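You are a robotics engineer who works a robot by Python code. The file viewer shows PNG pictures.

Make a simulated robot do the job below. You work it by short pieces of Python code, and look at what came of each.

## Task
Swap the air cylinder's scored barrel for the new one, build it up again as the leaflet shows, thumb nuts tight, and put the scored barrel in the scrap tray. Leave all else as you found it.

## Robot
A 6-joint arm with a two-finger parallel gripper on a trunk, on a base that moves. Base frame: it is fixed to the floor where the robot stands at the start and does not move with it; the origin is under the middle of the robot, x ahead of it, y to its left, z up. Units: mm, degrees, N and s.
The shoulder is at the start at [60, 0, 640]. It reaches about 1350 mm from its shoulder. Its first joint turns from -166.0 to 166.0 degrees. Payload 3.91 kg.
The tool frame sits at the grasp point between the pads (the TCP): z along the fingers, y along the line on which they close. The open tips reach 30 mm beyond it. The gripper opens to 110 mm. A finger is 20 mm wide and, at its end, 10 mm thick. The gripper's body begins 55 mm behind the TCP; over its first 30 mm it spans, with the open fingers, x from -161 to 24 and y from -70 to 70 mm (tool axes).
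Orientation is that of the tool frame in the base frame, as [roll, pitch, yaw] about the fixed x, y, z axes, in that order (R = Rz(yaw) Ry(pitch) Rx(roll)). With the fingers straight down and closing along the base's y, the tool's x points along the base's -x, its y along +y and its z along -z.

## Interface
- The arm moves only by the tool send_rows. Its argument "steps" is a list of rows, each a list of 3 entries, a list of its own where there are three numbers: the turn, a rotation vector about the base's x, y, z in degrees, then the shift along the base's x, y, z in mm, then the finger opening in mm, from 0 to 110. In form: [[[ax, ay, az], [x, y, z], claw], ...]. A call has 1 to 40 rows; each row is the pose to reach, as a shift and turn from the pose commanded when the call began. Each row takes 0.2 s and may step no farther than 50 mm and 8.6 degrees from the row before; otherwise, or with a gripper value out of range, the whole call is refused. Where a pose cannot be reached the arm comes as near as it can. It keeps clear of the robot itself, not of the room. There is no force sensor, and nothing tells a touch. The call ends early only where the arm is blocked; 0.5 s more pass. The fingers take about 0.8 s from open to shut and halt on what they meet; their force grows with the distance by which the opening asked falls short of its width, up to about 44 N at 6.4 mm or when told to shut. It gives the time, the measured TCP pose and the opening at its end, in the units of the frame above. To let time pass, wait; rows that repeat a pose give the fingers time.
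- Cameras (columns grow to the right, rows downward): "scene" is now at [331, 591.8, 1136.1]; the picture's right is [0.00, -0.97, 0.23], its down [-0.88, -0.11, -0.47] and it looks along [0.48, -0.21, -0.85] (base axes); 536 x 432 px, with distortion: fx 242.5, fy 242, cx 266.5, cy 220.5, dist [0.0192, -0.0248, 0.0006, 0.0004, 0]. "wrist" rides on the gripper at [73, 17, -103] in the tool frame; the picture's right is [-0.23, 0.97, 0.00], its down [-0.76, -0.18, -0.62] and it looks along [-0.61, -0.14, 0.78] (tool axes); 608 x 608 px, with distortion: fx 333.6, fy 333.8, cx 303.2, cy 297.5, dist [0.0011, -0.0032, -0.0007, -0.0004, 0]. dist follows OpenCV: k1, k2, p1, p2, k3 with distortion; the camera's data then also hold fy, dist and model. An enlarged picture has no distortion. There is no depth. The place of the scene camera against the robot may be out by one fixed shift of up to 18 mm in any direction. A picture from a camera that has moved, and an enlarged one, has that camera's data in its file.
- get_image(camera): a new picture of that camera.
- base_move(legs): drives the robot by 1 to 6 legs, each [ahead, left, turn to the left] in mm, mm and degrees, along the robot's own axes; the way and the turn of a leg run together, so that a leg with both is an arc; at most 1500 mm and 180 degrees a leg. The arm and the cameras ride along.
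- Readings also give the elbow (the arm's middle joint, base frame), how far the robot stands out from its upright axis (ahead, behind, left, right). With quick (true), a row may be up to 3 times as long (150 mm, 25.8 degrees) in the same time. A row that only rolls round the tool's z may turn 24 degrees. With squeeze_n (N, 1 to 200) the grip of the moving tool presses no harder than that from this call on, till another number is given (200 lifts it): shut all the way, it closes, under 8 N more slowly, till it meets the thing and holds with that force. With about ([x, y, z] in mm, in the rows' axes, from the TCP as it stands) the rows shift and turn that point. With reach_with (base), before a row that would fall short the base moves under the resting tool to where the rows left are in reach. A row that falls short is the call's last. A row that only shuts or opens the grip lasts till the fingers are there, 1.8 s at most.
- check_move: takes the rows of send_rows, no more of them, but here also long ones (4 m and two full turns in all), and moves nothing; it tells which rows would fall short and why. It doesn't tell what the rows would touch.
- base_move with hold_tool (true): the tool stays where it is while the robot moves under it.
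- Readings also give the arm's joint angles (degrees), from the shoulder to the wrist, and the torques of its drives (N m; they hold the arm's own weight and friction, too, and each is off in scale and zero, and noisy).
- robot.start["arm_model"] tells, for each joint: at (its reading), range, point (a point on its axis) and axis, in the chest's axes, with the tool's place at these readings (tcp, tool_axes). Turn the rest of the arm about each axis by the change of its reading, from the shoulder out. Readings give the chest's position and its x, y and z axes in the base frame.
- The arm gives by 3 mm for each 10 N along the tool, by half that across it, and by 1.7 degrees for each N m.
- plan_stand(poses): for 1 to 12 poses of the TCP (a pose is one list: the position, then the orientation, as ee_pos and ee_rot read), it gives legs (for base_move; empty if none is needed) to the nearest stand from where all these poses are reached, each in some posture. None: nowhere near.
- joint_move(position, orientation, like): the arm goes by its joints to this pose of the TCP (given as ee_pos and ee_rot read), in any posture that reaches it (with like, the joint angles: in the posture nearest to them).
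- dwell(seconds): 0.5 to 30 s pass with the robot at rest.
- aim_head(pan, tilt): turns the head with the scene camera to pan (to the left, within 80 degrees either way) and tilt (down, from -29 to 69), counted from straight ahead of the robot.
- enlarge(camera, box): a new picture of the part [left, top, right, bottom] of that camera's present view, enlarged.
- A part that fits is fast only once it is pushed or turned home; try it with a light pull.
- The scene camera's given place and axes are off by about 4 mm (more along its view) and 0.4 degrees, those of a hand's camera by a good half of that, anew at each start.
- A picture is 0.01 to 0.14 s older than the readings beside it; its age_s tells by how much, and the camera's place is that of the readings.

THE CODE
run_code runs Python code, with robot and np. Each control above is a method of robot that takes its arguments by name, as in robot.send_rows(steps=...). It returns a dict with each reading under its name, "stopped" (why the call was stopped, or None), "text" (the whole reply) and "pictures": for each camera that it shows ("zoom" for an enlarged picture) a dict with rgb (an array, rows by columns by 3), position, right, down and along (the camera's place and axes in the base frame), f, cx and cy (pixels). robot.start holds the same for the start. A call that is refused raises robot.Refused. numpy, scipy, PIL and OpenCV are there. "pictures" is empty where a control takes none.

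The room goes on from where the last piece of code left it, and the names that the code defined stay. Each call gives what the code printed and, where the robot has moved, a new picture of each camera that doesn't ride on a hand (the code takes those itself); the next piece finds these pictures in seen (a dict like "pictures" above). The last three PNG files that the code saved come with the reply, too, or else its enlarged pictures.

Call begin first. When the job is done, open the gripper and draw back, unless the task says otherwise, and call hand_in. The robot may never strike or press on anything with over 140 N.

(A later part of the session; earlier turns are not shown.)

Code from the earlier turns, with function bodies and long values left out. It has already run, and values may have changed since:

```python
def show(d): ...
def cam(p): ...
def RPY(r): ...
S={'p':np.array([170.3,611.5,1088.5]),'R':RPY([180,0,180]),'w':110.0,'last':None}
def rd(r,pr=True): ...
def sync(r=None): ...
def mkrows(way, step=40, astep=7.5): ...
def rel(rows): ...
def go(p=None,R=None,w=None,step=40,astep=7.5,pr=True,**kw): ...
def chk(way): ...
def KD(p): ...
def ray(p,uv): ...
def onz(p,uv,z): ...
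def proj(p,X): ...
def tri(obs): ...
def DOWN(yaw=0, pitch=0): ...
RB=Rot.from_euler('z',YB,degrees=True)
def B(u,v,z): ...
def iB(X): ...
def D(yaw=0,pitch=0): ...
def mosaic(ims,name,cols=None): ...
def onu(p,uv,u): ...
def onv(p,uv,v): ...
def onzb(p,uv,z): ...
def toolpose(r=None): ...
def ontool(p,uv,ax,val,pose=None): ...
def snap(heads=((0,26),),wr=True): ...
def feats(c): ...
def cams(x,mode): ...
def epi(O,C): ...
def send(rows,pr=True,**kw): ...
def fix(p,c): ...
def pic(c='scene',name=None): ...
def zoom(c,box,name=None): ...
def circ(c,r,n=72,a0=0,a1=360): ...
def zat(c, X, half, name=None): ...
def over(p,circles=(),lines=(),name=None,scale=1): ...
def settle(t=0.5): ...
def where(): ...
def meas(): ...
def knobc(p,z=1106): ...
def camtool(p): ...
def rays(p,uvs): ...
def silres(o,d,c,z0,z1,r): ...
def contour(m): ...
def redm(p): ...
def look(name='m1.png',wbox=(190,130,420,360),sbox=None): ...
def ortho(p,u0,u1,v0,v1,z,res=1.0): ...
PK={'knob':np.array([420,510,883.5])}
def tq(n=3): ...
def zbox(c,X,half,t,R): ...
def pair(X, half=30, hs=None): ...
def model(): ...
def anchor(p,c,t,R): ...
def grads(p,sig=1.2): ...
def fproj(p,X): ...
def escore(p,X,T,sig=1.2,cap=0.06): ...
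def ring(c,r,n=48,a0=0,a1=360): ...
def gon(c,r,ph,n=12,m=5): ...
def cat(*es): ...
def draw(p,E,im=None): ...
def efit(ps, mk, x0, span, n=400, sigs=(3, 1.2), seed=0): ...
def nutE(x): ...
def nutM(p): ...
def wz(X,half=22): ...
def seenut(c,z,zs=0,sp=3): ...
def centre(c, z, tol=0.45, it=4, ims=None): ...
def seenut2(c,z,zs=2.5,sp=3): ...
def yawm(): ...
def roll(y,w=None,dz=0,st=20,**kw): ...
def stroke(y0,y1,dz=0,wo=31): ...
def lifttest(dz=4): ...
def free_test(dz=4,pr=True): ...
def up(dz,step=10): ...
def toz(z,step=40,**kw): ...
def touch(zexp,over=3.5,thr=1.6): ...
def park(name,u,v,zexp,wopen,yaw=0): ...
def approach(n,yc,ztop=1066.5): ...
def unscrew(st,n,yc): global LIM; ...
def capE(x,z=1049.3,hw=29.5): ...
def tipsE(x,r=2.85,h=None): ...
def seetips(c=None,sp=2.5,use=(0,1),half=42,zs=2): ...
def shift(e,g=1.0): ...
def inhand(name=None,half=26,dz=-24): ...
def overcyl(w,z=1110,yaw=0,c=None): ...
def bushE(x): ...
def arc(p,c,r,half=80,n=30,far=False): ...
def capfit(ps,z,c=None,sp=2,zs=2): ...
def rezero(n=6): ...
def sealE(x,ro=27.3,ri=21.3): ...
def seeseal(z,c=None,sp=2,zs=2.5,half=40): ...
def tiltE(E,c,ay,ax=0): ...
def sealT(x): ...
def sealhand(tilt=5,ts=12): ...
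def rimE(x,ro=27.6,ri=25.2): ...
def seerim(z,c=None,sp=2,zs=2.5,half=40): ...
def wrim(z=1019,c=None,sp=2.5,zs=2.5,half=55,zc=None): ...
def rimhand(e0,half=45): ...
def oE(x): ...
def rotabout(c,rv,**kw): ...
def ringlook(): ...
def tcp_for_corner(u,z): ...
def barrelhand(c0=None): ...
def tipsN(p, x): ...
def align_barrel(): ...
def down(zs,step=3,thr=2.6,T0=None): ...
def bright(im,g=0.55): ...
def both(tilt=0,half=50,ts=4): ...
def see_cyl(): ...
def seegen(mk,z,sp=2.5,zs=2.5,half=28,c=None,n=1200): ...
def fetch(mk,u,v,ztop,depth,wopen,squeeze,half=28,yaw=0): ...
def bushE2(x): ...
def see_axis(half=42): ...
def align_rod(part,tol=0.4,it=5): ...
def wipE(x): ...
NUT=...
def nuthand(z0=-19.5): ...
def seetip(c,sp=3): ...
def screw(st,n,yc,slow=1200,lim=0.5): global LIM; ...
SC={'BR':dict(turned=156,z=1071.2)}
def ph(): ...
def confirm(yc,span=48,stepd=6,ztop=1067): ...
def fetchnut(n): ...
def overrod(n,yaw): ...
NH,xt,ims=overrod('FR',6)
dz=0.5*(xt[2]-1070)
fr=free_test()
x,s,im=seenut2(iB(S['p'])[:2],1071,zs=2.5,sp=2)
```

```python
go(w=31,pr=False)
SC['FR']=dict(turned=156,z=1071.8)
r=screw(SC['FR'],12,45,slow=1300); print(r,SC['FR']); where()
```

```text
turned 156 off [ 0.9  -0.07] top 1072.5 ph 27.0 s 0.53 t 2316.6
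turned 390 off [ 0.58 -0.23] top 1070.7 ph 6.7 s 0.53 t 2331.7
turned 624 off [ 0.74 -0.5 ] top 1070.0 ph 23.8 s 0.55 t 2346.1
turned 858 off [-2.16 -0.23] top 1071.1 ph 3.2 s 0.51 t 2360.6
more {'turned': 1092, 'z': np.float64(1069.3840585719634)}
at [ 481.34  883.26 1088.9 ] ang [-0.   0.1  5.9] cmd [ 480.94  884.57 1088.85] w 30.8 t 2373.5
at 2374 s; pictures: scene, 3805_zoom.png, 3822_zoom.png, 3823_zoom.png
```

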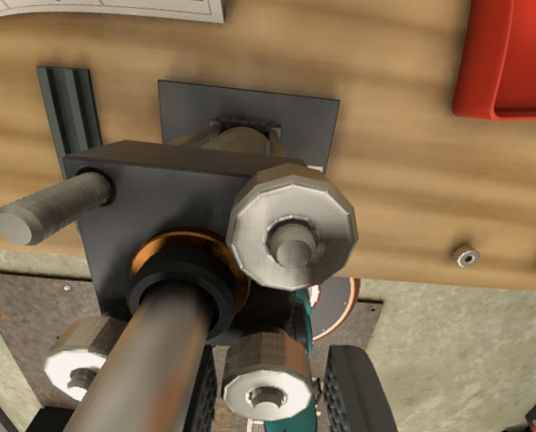

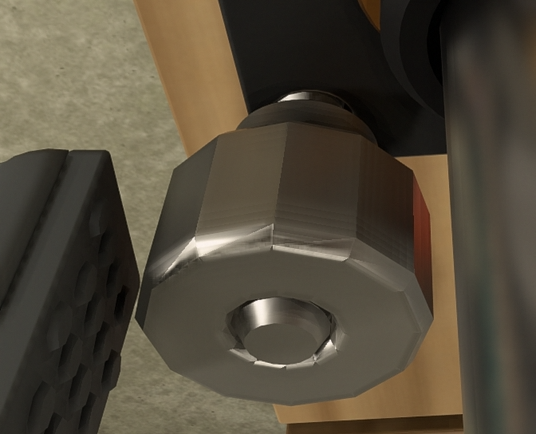

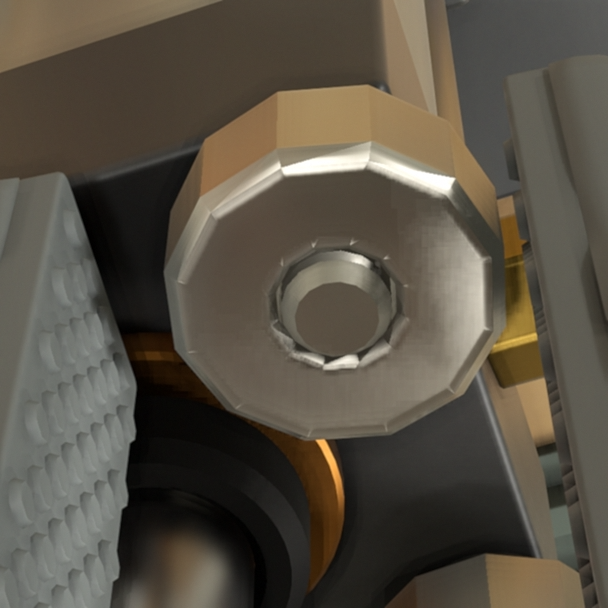

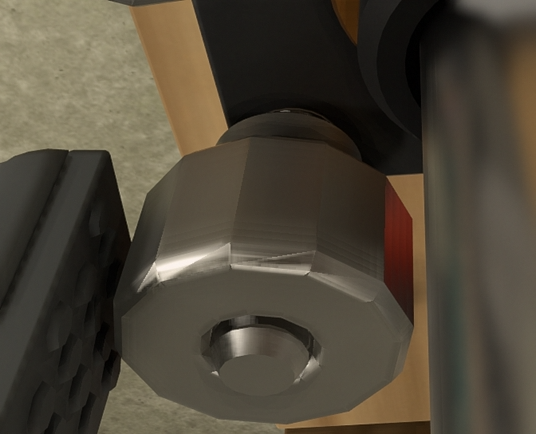

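```python
SC['FR']['z']=1068.8
r=screw(SC['FR'],10,45,slow=1300); print(r,SC['FR']); where()
if r=='tight':
    im=confirm(45); mosaic(im,'c2.png',2)
```

```text
turned 1092 off [1.95 0.73] top 1070.1 ph 12.0 s 0.53 t 2375.4
turned 1326 off [ 1.15 -0.23] top 1068.5 ph 7.9 s 0.53 t 2390.3
   1404 -0.03/-0.1/22.4 0.10/0.0/22.4 0.15/-0.0/22.4 0.09/0.2/22.4 0.12/0.2/22.4 0.08/0.1/22.4 0.19/0.2/22.4 0.13/0.2/22.4 0.12/-0.1/22.4 0.14/0.1/22.4
   1482 0.12/0.2/23.4 0.12/0.2/23.4 0.23/0.2/23.4 0.15/0.3/23.4 0.17/0.0/23.4 0.06/0.1/23.4 0.15/0.2/23.3 0.20/0.3/23.3 0.11/0.1/23.3 0.18/0.2/23.3
   1560 0.29/0.1/23.9 0.22/0.3/23.9 0.15/0.1/23.9 0.19/0.2/23.9 0.22/0.2/23.9 0.17/0.4/23.9 0.14/0.2/23.9 0.18/0.1/23.5 0.20/0.0/23.1 0.14/0.2/22.1
turned 1559.9999999999986 off [-0.23 -0.36] top 1067.9 ph 12.0 s 0.51 t 2452.7
   1638 0.20/0.1/23.0 0.26/0.5/23.0 0.24/0.2/23.0 0.23/0.2/23.0 0.27/0.2/23.0 0.32/0.2/23.0 0.32/0.3/23.6 0.35/0.3/23.7 0.14/0.3/23.8 0.26/0.0/23.4
   0.36/0.2/22.3 0.34/0.3/22.3 0.30/0.5/22.4 0.40/0.1/22.4 0.64/0.8/23.2
tight {'turned': 1676.999999999998, 'z': np.float64(1067.5687160505977), 'y': np.float64(45.0)}
at [ 482.59  885.64 1086.7 ] ang [ 0.2 -0.  45.8] cmd [ 482.79  884.87 1086.77] w 23.2 t 2482.6
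before [ 482.16  884.6  1068.74   19.95] 20.0 0.51
0.30/0.6/24.0 0.26/0.3/23.9 0.16/0.2/23.2 -0.01/-0.0/22.4 0.47/0.6/22.0 0.59/1.1/22.5 0.64/0.8/23.3 0.48/0.5/23.7
after [ 480.85  884.6  1068.38   18.64] 18.6 0.52
at 2502 s; pictures: scene, c2.png
```

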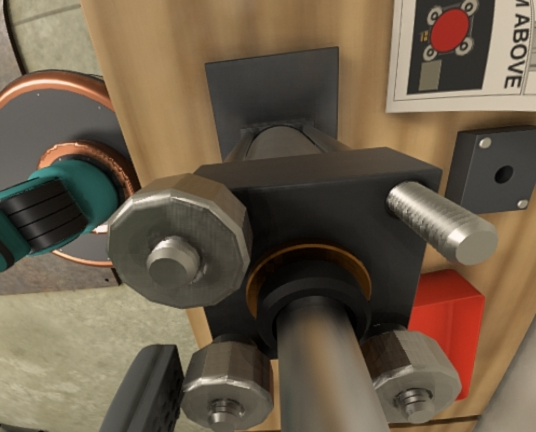

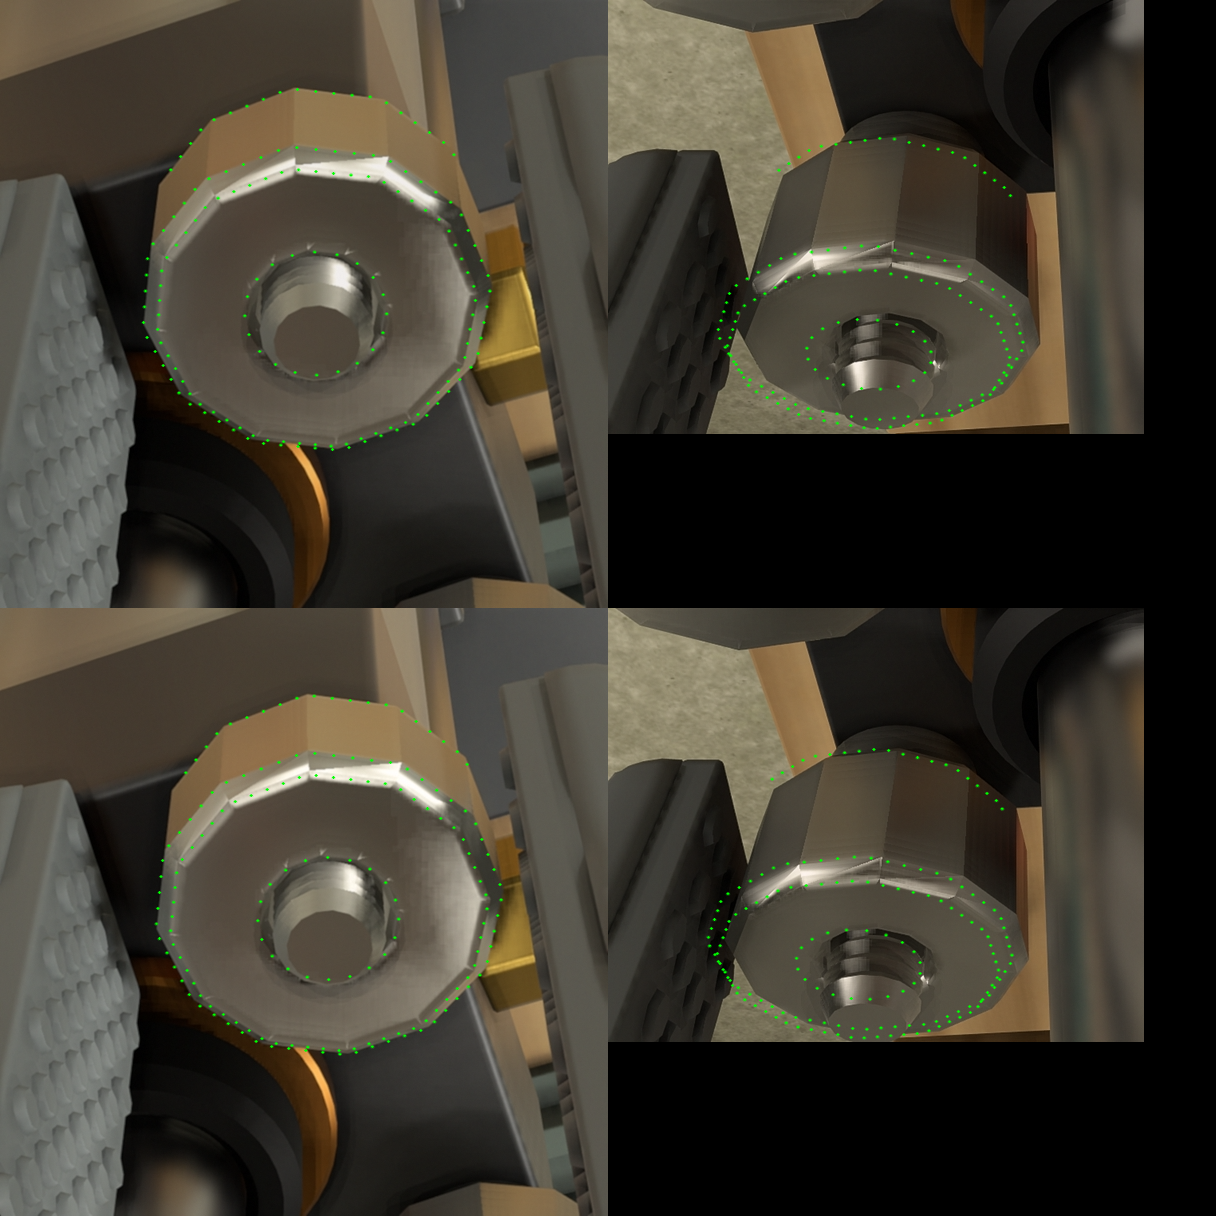

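```python
roll(45); toz(1160,10)
fetchnut('BL')
NH,xt,ims=overrod('BL',6)
mosaic(ims,'bl1.png',2); where()
```

```text
hover [  0.77   0.94 -44.89] 0.72
[  2.05   0.48 -20.89] 0.66
[  0.45  -0.25 -19.09] 0.66
w 23.3 23.3
in hand [  0.51   0.03 -18.97] 0.66 w 23.3
in hand [  0.49   0.04 -18.9 ] 0.62 w 23.3
in hand [  0.53   0.09 -18.93] 0.65 w 23.3
tip [ 526.52  930.6  1070.31] 0.56 err [-1.55 -1.33]
tip [ 525.44  930.37 1068.73] 0.54 err [-1.62 -0.69]
tip [ 527.24  930.89 1070.09] 0.54 err [1.23 0.28]
tip [ 527.96  930.71 1071.67] 0.58 err [ 1.15 -0.09]
tip [ 525.17  930.89 1068.53] 0.53 err [-2.39  0.15]
at [ 528.67  930.21 1126.5 ] ang [-0.1  0.2  6.1] cmd [ 527.03  930.65 1128.  ] w 23.3 t 2535.8
at 2536 s; pictures: scene, bl1.png
```

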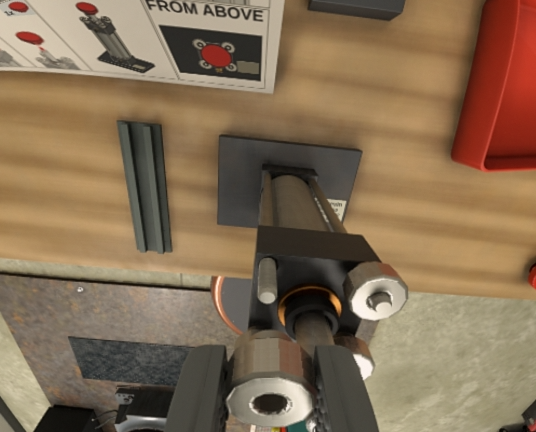

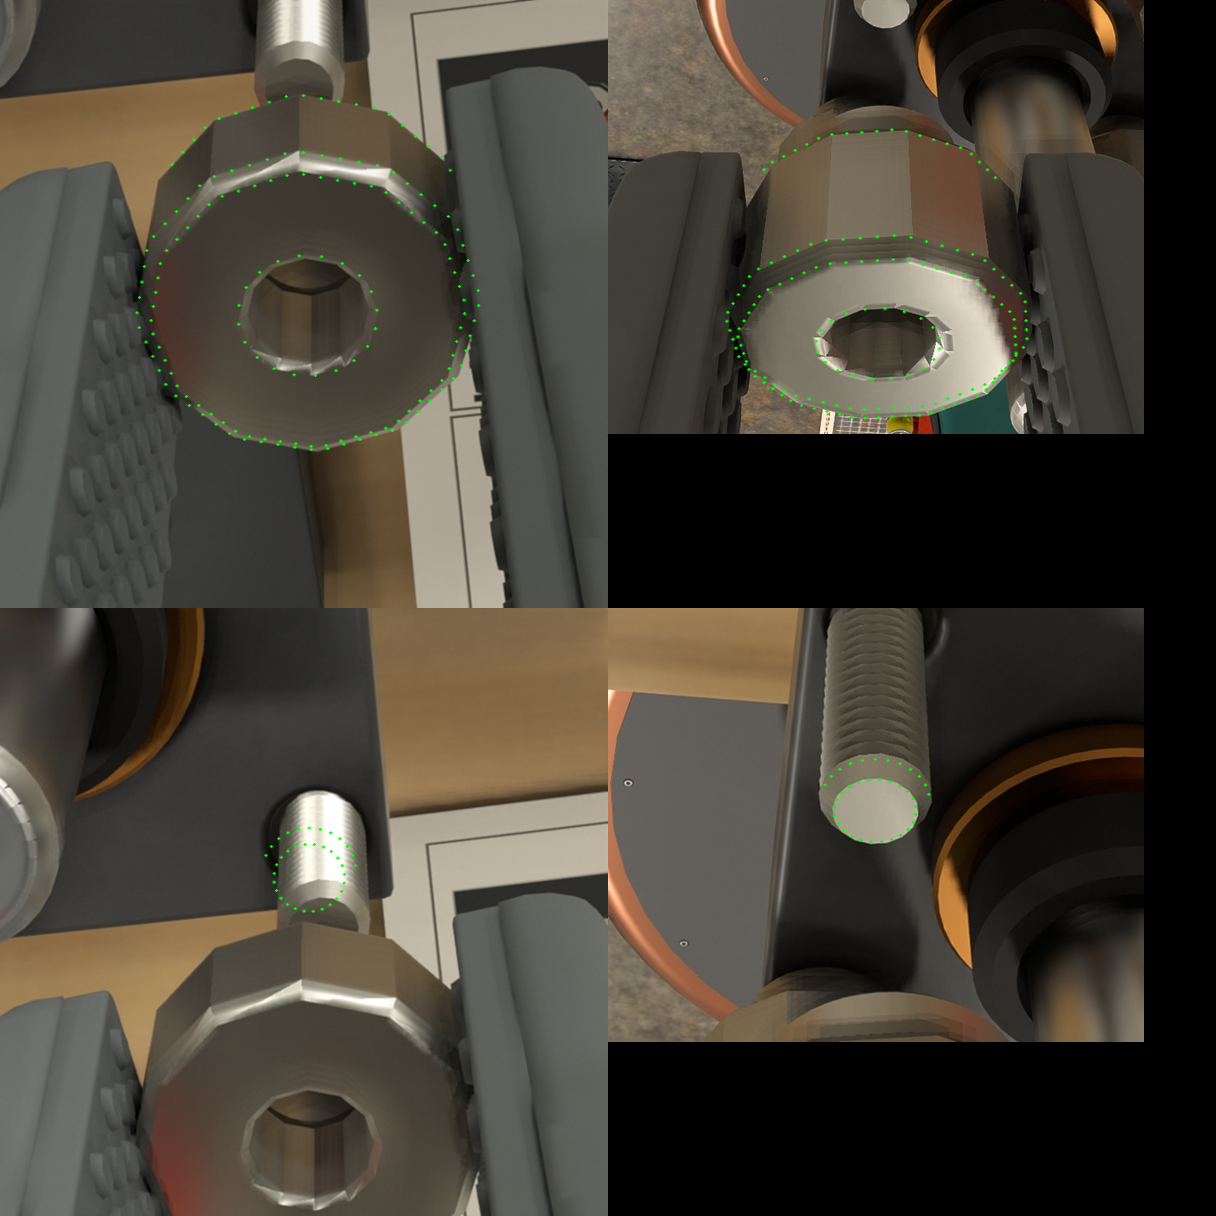

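```python
go(B(*NUT['BL'],1135),pr=False); settle()
for i in range(5):
    x,s,im=seetip(iB(S['p'])[:2],sp=2.5); e=x[:2]-iB(S['p'])[:2]-NH[:2]; print('tip',x,round(s,2),'err',e)
    if np.linalg.norm(e)<0.55 or i==4: break
    shift(e,0.6)
xt=x; mosaic(im,'bl2.png'); where()
```

```text
tip [ 527.86  931.53 1071.45] 0.63 err [-0.22 -0.4 ]
at [ 529.2   931.37 1134.2 ] ang [-0.1  0.2  6.1] cmd [ 527.55  931.85 1135.  ] w 23.3 t 2537.0
at 2537 s; pictures: scene, bl2.png
```

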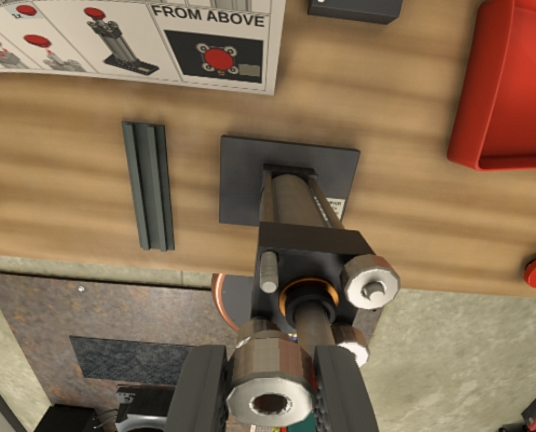

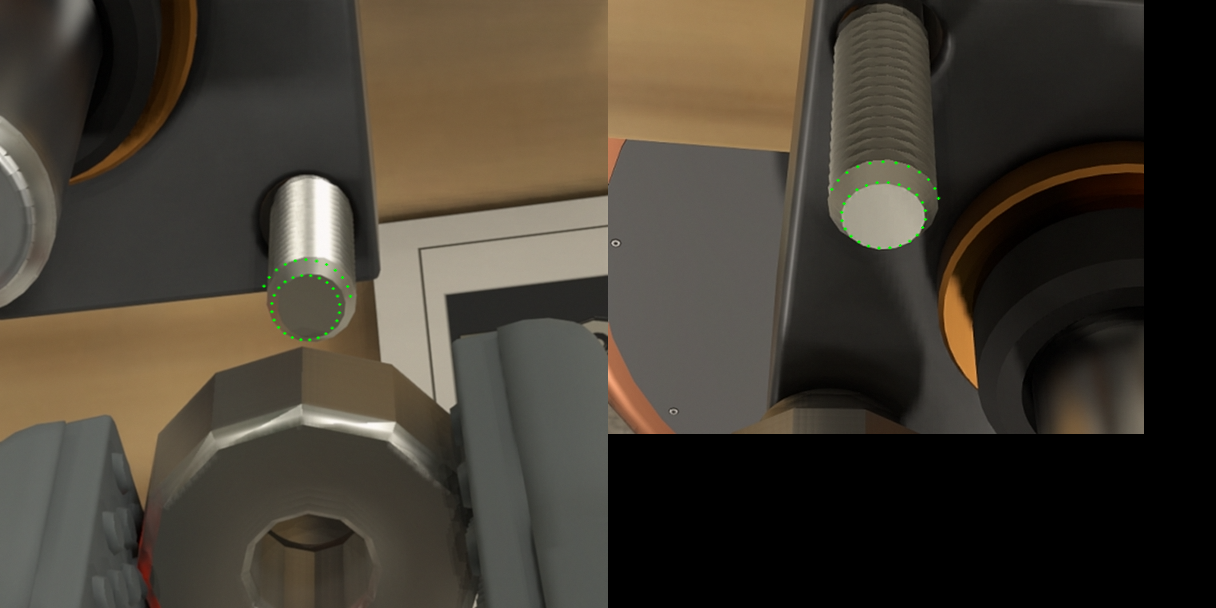

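```python
toz(1118,4); dz=0.0
r=down(np.array([1112,1108,1106,1104,1102,1098,1094,1092.5,1091,1089.5,1088])+dz,step=2,thr=2.2)
where(); 
assert meas()[2]<1093.5
up(1,1); roll(84,st=12); print(S['last']['joint torques'],meas())
roll(6,st=12); print(S['last']['joint torques'],meas())
go(w=31,pr=False); roll(84); go(w=0,pr=False); print(S['last']['width'])
go(S['p']-[0,0,0.5],pr=False); roll(6,st=12); print(S['last']['joint torques'],meas())
fr=free_test(); print('free',fr)
x,s,im=seenut2(iB(S['p'])[:2],1071,zs=2.5,sp=2); print(x,s); where(); mosaic(im,'bl3.png')
```

```text
1112.0 [ 527.54  932.19 1110.2 ] [-0.19 -0.94 -0.73 -0.37 -0.17  0.07 -0.06]
1108.0 [ 527.4   932.78 1106.4 ] [-0.06 -0.48 -0.38 -0.61 -0.1   0.05 -0.11]
1106.0 [ 527.62  932.32 1104.6 ] [-0.72 -0.71 -0.72  1.91  0.08  0.54 -0.09]
1104.0 [ 527.67  931.71 1102.9 ] [-0.48 -2.2  -0.17  0.66  0.06  0.21 -0.05]
1102.0 [ 528.61  932.05 1099.7 ] [ 0.18 -0.51 -0.48 -0.27  0.16  0.03 -0.05]
1098.0 [ 528.28  930.52 1096.7 ] [-0.02 -0.91  0.02  0.57 -0.06 -0.04 -0.15]
1094.0 [ 529.32  932.13 1093.9 ] [-0.15 -0.52 -0.81  0.23 -0.21  0.07 -0.07]
1092.5 [ 528.15  931.42 1090.7 ] [-1.28 -2.22 -0.09 -0.62  0.45  0.1  -0.09]
1091.0 [ 528.03  931.49 1090.7 ] [-1.55 -2.33 -0.5   0.67  0.37  0.78 -0.09]
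1089.5 [ 528.03  931.49 1090.7 ] [-1.48 -0.84 -0.03  3.36  0.33  1.03 -0.02]
resistance
at [ 528.03  931.49 1090.7 ] ang [-0.3  0.   6.1] cmd [ 527.55  931.85 1089.5 ] w 23.1 t 2555.6
[-2.94, -20.39, -0.34, -19.82, 0.71, 0.64, -0.05] [ 528.11  931.2  1089.7 ]
[-2.19, -19.33, -0.35, -23.22, 0.76, -0.28, 0.02] [ 527.01  931.03 1089.3 ]
22.2
[-2.13, -24.7, -0.43, -23.31, 0.63, 1.39, 0.1] [ 528.81  932.1  1088.2 ]
   lift dT -6.1 dz -0.3 
free False
[ 526.72  931.48 1072.76    1.42] 0.5449326623194997
at [ 528.57  931.42 1087.8 ] ang [-0.1  0.1  6. ] cmd [ 527.55  931.85 1090.  ] w 22.1 t 2566.9
at 2567 s; pictures: scene, bl3.png
```

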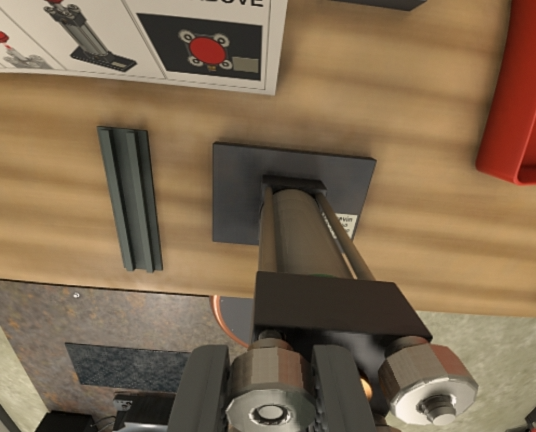

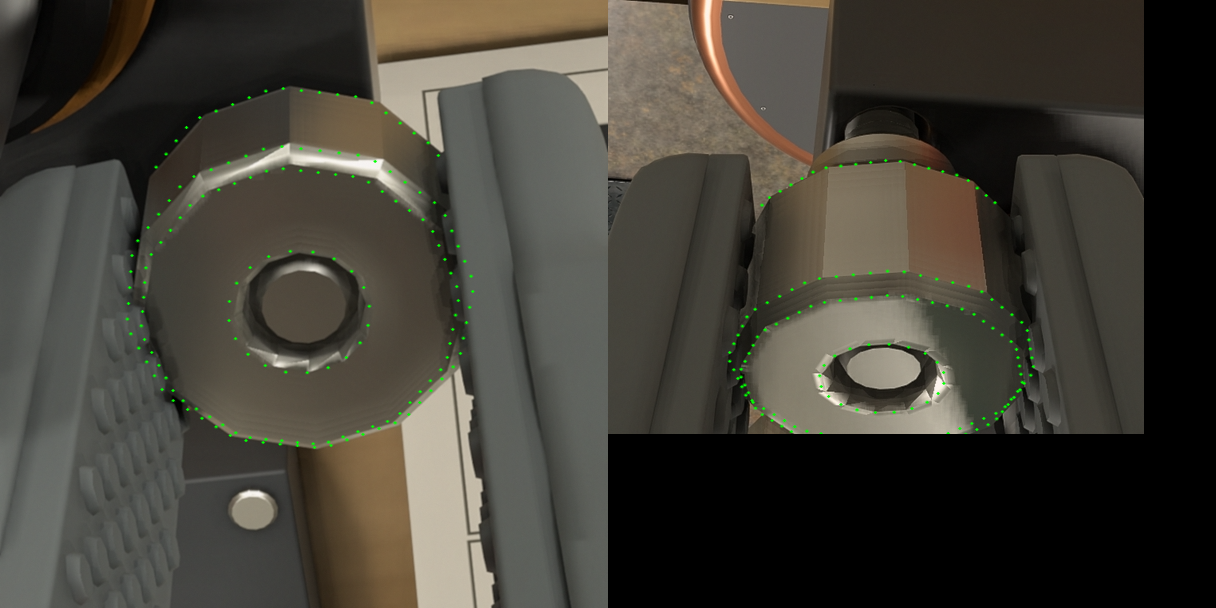

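```python
go(w=31,pr=False)
SC['BL']=dict(turned=156,z=1071.8)
r=screw(SC['BL'],12,45,slow=1300); print(r,SC['BL']); where()
```

```text
turned 156 off [ 0.1  -0.28] top 1073.1 ph 27.9 s 0.52 t 2569.4
turned 390 off [1.11 0.21] top 1072.1 ph 12.5 s 0.54 t 2584.2
turned 624 off [ 1.64 -1.26] top 1071.9 ph 25.7 s 0.56 t 2600.3
turned 858 off [-1.25 -0.41] top 1071.3 ph 12.1 s 0.53 t 2615.4
more {'turned': 1092, 'z': np.float64(1070.1691838168792)}
at [ 528.76  931.88 1088.1 ] ang [0.  0.3 5.8] cmd [ 528.46  930.97 1089.64] w 31.2 t 2628.3
at 2628 s; pictures: scene, 4202_zoom.png, 4219_zoom.png, 4220_zoom.png
```

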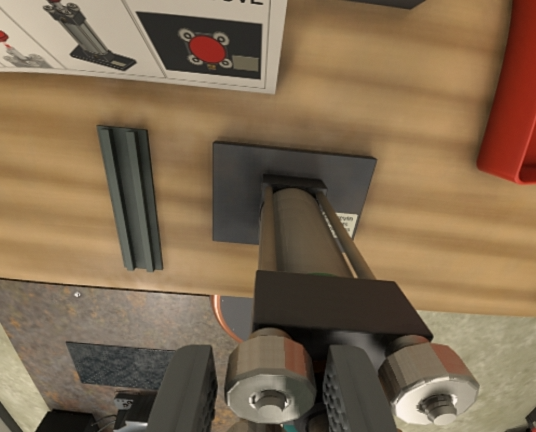

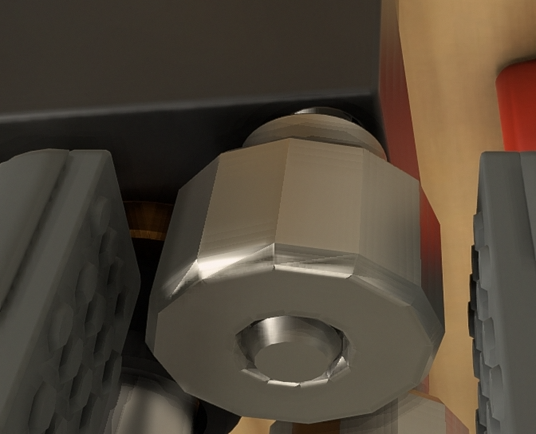

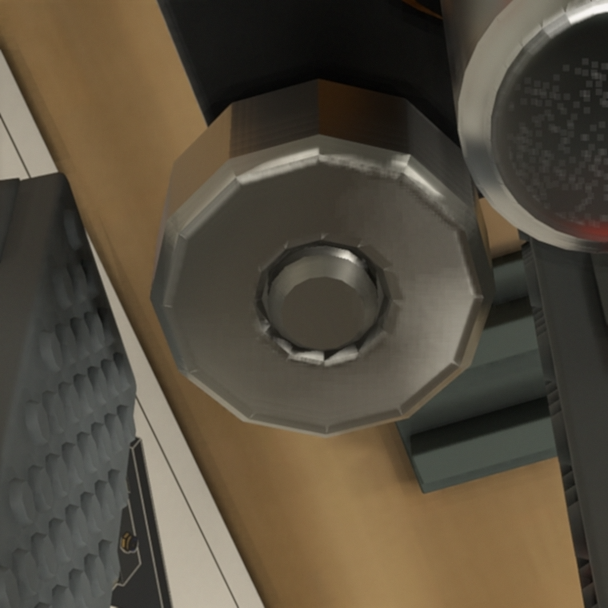

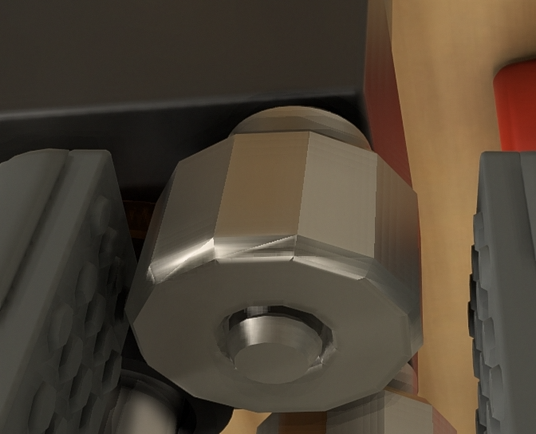

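```python
SC['BL']['z']=1069.0
r=screw(SC['BL'],10,45,slow=1300); print(r,SC['BL']); where()
if r=='tight':
    im=confirm(45,ztop=1067.5); mosaic(im,'c3.png',2)
```

```text
turned 1092 off [0.71 0.24] top 1069.4 ph 16.3 s 0.52 t 2630.2
turned 1326 off [-1.27  0.15] top 1069.3 ph 23.2 s 0.55 t 2645.0
   1404 -0.01/-0.1/22.5 0.13/-0.2/22.5 0.05/0.1/22.5 -0.01/-0.0/22.5 -0.06/-0.2/22.5 0.01/-0.0/22.5 0.10/0.0/22.4 0.06/-0.1/22.4 0.14/0.0/22.4 0.11/0.1/22.4
   1482 0.18/0.1/23.2 0.26/0.0/23.2 0.06/0.1/23.2 0.09/0.1/23.2 0.17/0.1/23.2 0.08/0.2/23.2 0.17/0.0/23.2 0.12/0.0/23.1 0.13/0.2/23.1 0.01/0.2/23.1
   1560 0.16/-0.0/23.8 0.14/0.2/23.8 0.12/0.2/23.8 0.28/0.2/23.8 0.26/0.3/23.8 0.29/-0.1/23.8 0.20/0.3/23.8 0.04/-0.1/23.3 0.10/-0.2/22.4 0.21/0.0/22.0
turned 1559.9999999999986 off [2.27 0.41] top 1068.5 ph 27.4 s 0.55 t 2710.1
   1638 0.23/0.2/23.1 0.25/-0.0/23.1 0.28/0.5/23.1 0.34/0.5/23.1 0.27/0.4/23.1 0.25/0.1/23.2 0.22/0.2/23.6 0.26/0.2/23.6 0.17/0.0/23.5 0.00/0.0/22.8
   0.26/0.2/22.4 0.20/0.4/22.5 0.54/1.1/23.1
tight {'turned': 1661.399999999998, 'z': np.float64(1067.9947702707288), 'y': np.float64(60.6)}
at [ 529.63  932.1  1086.  ] ang [ 0.2  0.4 61.7] cmd [ 529.48  931.45 1087.19] w 23.1 t 2738.0
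before [ 529.14  931.43 1067.81   21.07] 21.1 0.55
0.07/-0.4/22.4 0.35/0.5/22.0 0.73/0.8/22.6 0.51/0.7/23.4 0.34/0.4/23.6 0.33/0.1/23.7 0.14/0.4/23.5 0.22/-0.1/22.6
after [ 528.71  932.09 1067.81   21.54] 21.5 0.55
at 2758 s; pictures: scene, c3.png
```

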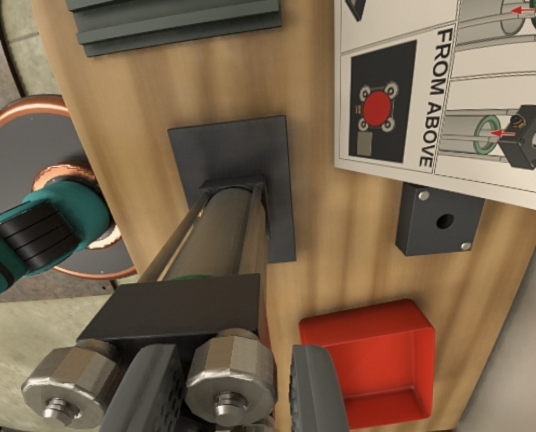

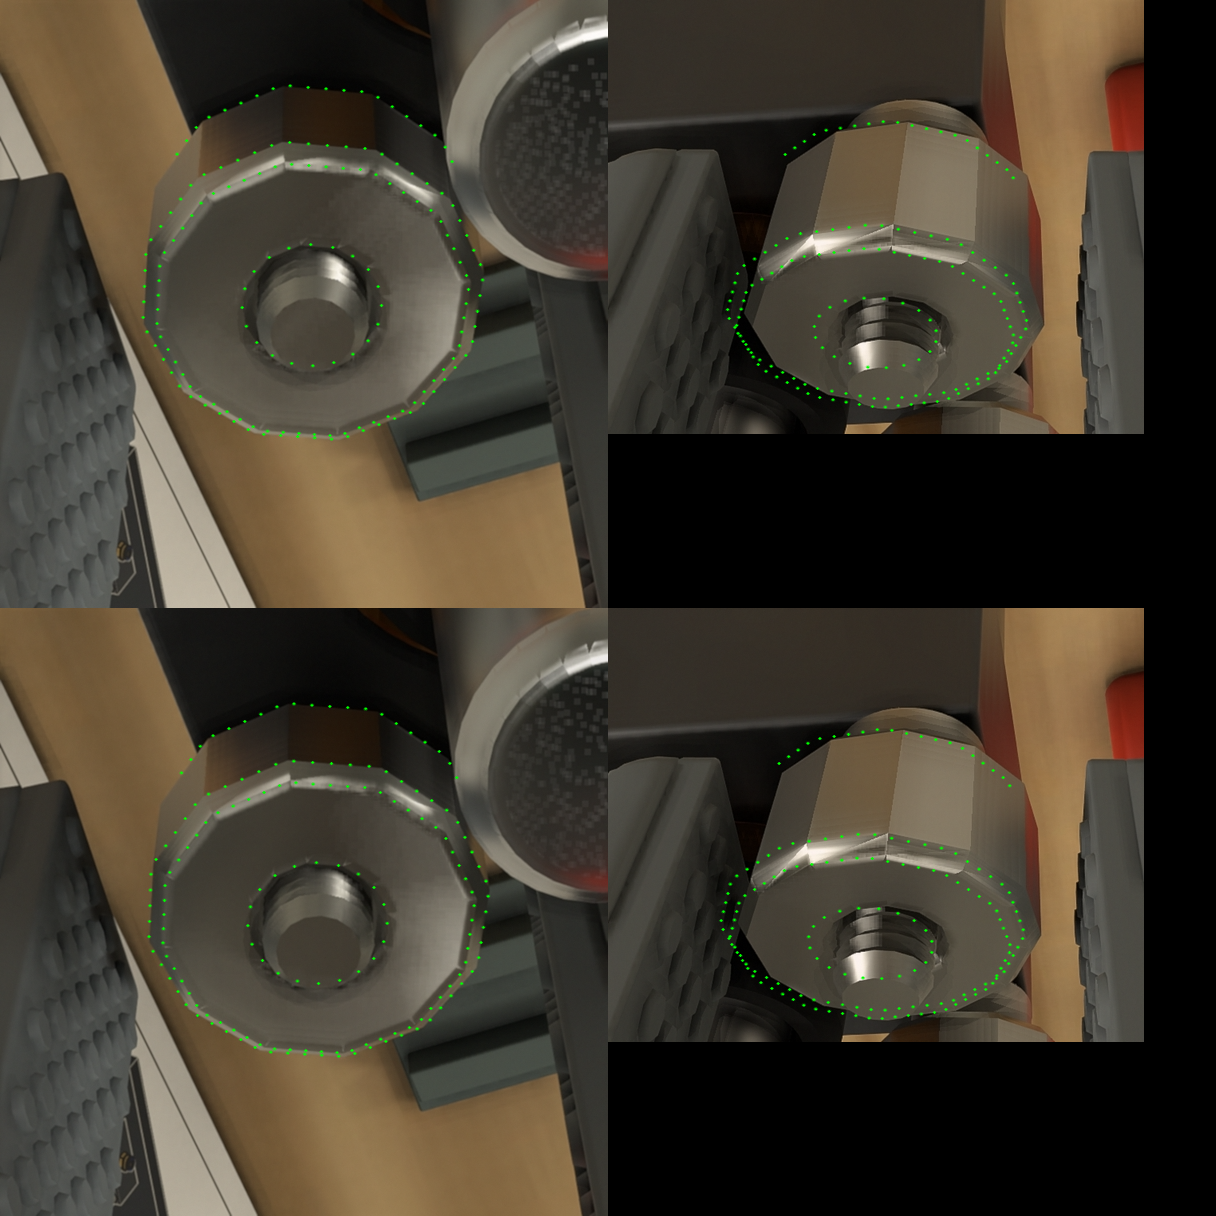

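```python
roll(45); toz(1160,10)
approach('BR',-45,ztop=1067); im1=confirm(-45)
roll(-45); toz(1160,10)
approach('FL',-45,ztop=1067); im2=confirm(-45)
roll(-45); toz(1160,10)
mosaic(im1[2:]+im2[2:],'c4.png',2)
```

```text
hover off [1.07 0.57] top 1068.471480443886 ph 7.812259285561977 0.7207559871325557
hover off [-0.75  0.1 ] top 1067.5989821750318 ph 7.982914120766602 0.6945744578822066
  nut off [-0.32 -1.27] phase 8.3 score 0.53
  nut off [ 0.08 -0.25] phase 7.4 score 0.53
at [ 529.13  885.97 1085.5 ] ang [ -0.2   0.4 -45.2] cmd [ 528.49  884.24 1086.5 ] w 31.0 t 2772.1
before [ 529.36  885.11 1068.5     7.11] 7.1 0.63
0.21/0.1/23.6 0.15/0.3/23.3 0.12/0.0/22.8 0.15/-0.1/22.2 0.28/0.2/22.2 0.31/0.1/22.2 0.56/0.8/22.3 0.65/0.9/22.9
after [ 529.28  885.16 1067.46   22.45] 22.5 0.62
hover off [ 2.01 -0.65] top 1070.0391195930931 ph 20.313766992977634 0.6959019263051602
hover off [-0.11  0.41] top 1069.359058817852 ph 20.101045587054557 0.6720443203177993
  nut off [-0.09  1.32] phase 20.1 score 0.73
  nut off [ 0.29 -0.58] phase 19.7 score 0.71
at [ 482.77  932.21 1086.1 ] ang [ -0.3   0.1 -45. ] cmd [ 482.57  932.35 1086.5 ] w 31.2 t 2803.3
before [ 482.72  932.69 1068.2    19.46] 19.5 0.66
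0.12/-0.1/22.2 0.39/0.1/22.1 0.64/1.0/22.3 0.49/0.7/23.3 0.52/0.8/23.6 0.33/0.5/23.7 0.28/0.1/23.4 0.00/0.0/23.1
after [ 482.36  932.27 1067.59   19.42] 19.4 0.65
at 2825 s; pictures: scene, c4.png
```

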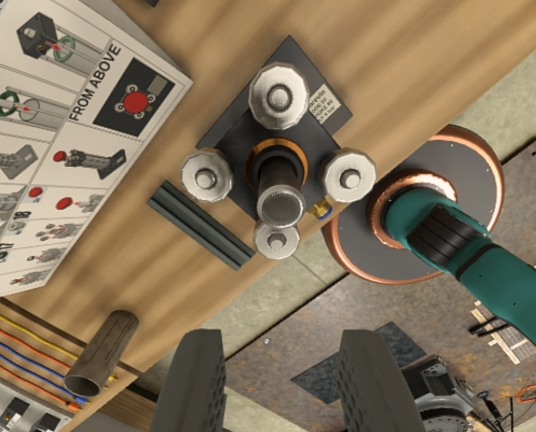

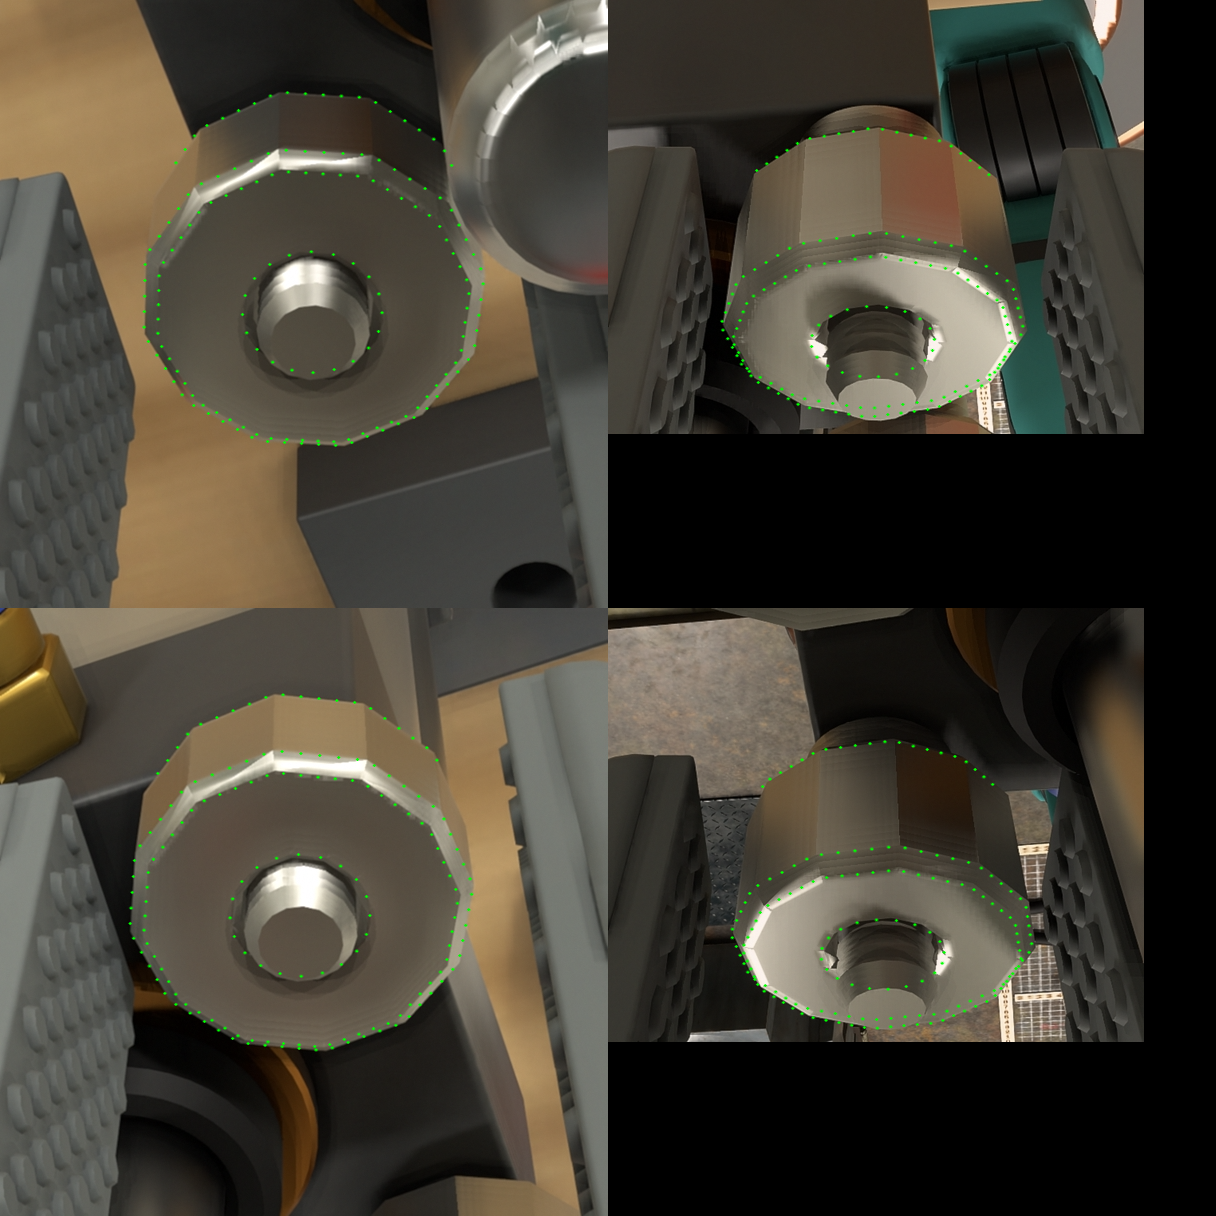

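```python
def phases(z=1125,yaw=0):
    out={};ims=[]
    toz(max(1160,S['p'][2]),10)
    for n in ['FL','FR','BR','BL']:
        go(B(*NUT[n],1160),D(yaw),w=60,pr=False); toz(1140,10); settle()
        x,s,im=seenut2(NUT[n],1067.3,zs=2.5,sp=3); ims+=im
        t,st,_=seetip(x[:2],sp=1.5)
        print(n,x,'ph',round(x[3]%30,1),round(s,2),'tip',t,round(st,2),'prot',round(t[2]-x[2],2)); out[n]=x
        toz(1160,10)
    return out,ims
P1,ims=phases(); mosaic(ims,'p1.png',4)
```

```text
FL [ 482.5   930.64 1066.65   19.24] ph 19.2 0.72 tip [ 483.52  930.44 1067.7 ] 0.58 prot 1.04
FR [ 482.81  884.21 1066.84   18.43] ph 18.4 0.72 tip [ 482.91  883.95 1070.72] 0.58 prot 3.88
BR [ 529.7   885.72 1066.5    21.83] ph 21.8 0.71 tip [ 529.83  885.46 1070.52] 0.58 prot 4.02
BL [ 528.    932.24 1067.99   20.75] ph 20.7 0.66 tip [ 529.04  932.03 1069.08] 0.54 prot 1.1
at 2840 s; pictures: scene
```

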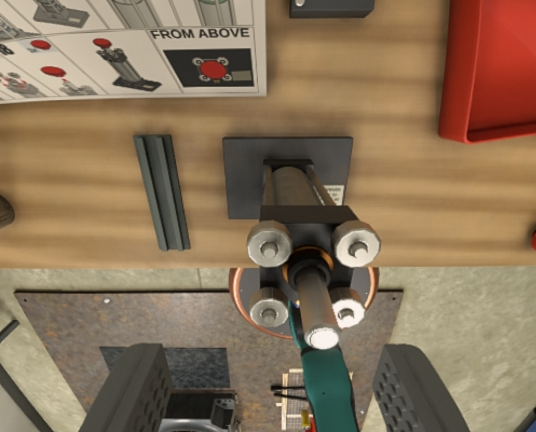

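```python
import os
print(os.getcwd(), os.path.exists('p1.png'))
mosaic(ims,'phases_a.png',4)
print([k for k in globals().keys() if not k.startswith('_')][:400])
```

```text
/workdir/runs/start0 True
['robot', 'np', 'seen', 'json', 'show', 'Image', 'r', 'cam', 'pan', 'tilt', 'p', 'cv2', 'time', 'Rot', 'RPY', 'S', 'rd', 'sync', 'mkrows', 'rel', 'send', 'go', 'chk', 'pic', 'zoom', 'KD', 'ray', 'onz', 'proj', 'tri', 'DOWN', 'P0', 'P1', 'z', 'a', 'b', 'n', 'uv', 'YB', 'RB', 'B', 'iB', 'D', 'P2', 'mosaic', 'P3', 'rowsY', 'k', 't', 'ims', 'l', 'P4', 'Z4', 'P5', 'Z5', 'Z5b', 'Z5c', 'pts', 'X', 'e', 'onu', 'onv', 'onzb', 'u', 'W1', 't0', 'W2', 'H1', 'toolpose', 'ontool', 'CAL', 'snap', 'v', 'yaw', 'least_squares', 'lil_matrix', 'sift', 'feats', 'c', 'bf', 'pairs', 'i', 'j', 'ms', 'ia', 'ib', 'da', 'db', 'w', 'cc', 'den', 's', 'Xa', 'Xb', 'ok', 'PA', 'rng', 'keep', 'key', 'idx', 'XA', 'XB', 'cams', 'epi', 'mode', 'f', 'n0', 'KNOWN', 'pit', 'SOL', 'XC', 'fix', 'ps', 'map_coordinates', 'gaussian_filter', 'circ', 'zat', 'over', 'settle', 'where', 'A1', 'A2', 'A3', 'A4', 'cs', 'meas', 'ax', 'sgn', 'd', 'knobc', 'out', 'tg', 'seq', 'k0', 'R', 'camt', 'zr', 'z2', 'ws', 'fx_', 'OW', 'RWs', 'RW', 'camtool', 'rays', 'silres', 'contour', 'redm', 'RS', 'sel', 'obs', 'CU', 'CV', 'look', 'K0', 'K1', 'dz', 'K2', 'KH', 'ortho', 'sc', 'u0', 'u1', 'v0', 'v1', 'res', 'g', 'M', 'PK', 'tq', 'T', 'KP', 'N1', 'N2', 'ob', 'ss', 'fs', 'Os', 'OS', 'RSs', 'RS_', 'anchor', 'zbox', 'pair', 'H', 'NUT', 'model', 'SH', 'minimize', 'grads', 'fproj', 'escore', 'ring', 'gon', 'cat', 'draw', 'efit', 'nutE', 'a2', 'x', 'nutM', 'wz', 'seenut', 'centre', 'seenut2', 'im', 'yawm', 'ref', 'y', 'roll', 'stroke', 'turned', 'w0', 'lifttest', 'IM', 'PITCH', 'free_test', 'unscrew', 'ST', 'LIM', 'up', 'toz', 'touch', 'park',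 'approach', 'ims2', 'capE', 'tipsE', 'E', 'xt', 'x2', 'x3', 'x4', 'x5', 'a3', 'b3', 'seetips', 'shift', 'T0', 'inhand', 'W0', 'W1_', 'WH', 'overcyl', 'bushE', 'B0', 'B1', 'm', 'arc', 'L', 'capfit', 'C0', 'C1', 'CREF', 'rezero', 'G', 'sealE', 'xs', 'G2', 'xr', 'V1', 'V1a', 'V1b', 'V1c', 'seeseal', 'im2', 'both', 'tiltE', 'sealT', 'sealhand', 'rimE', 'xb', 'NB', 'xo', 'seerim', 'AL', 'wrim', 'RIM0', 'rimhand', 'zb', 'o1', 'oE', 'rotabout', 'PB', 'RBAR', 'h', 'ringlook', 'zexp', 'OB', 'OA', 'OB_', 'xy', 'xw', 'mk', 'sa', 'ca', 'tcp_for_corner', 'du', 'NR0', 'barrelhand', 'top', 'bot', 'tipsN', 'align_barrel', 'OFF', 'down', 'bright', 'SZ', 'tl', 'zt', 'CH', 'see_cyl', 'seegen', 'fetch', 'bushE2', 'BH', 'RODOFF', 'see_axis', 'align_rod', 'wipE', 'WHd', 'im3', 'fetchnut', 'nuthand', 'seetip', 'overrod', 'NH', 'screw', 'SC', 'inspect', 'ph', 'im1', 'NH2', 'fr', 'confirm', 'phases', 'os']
at 2840 s; pictures: none, as the robot has not moved
```

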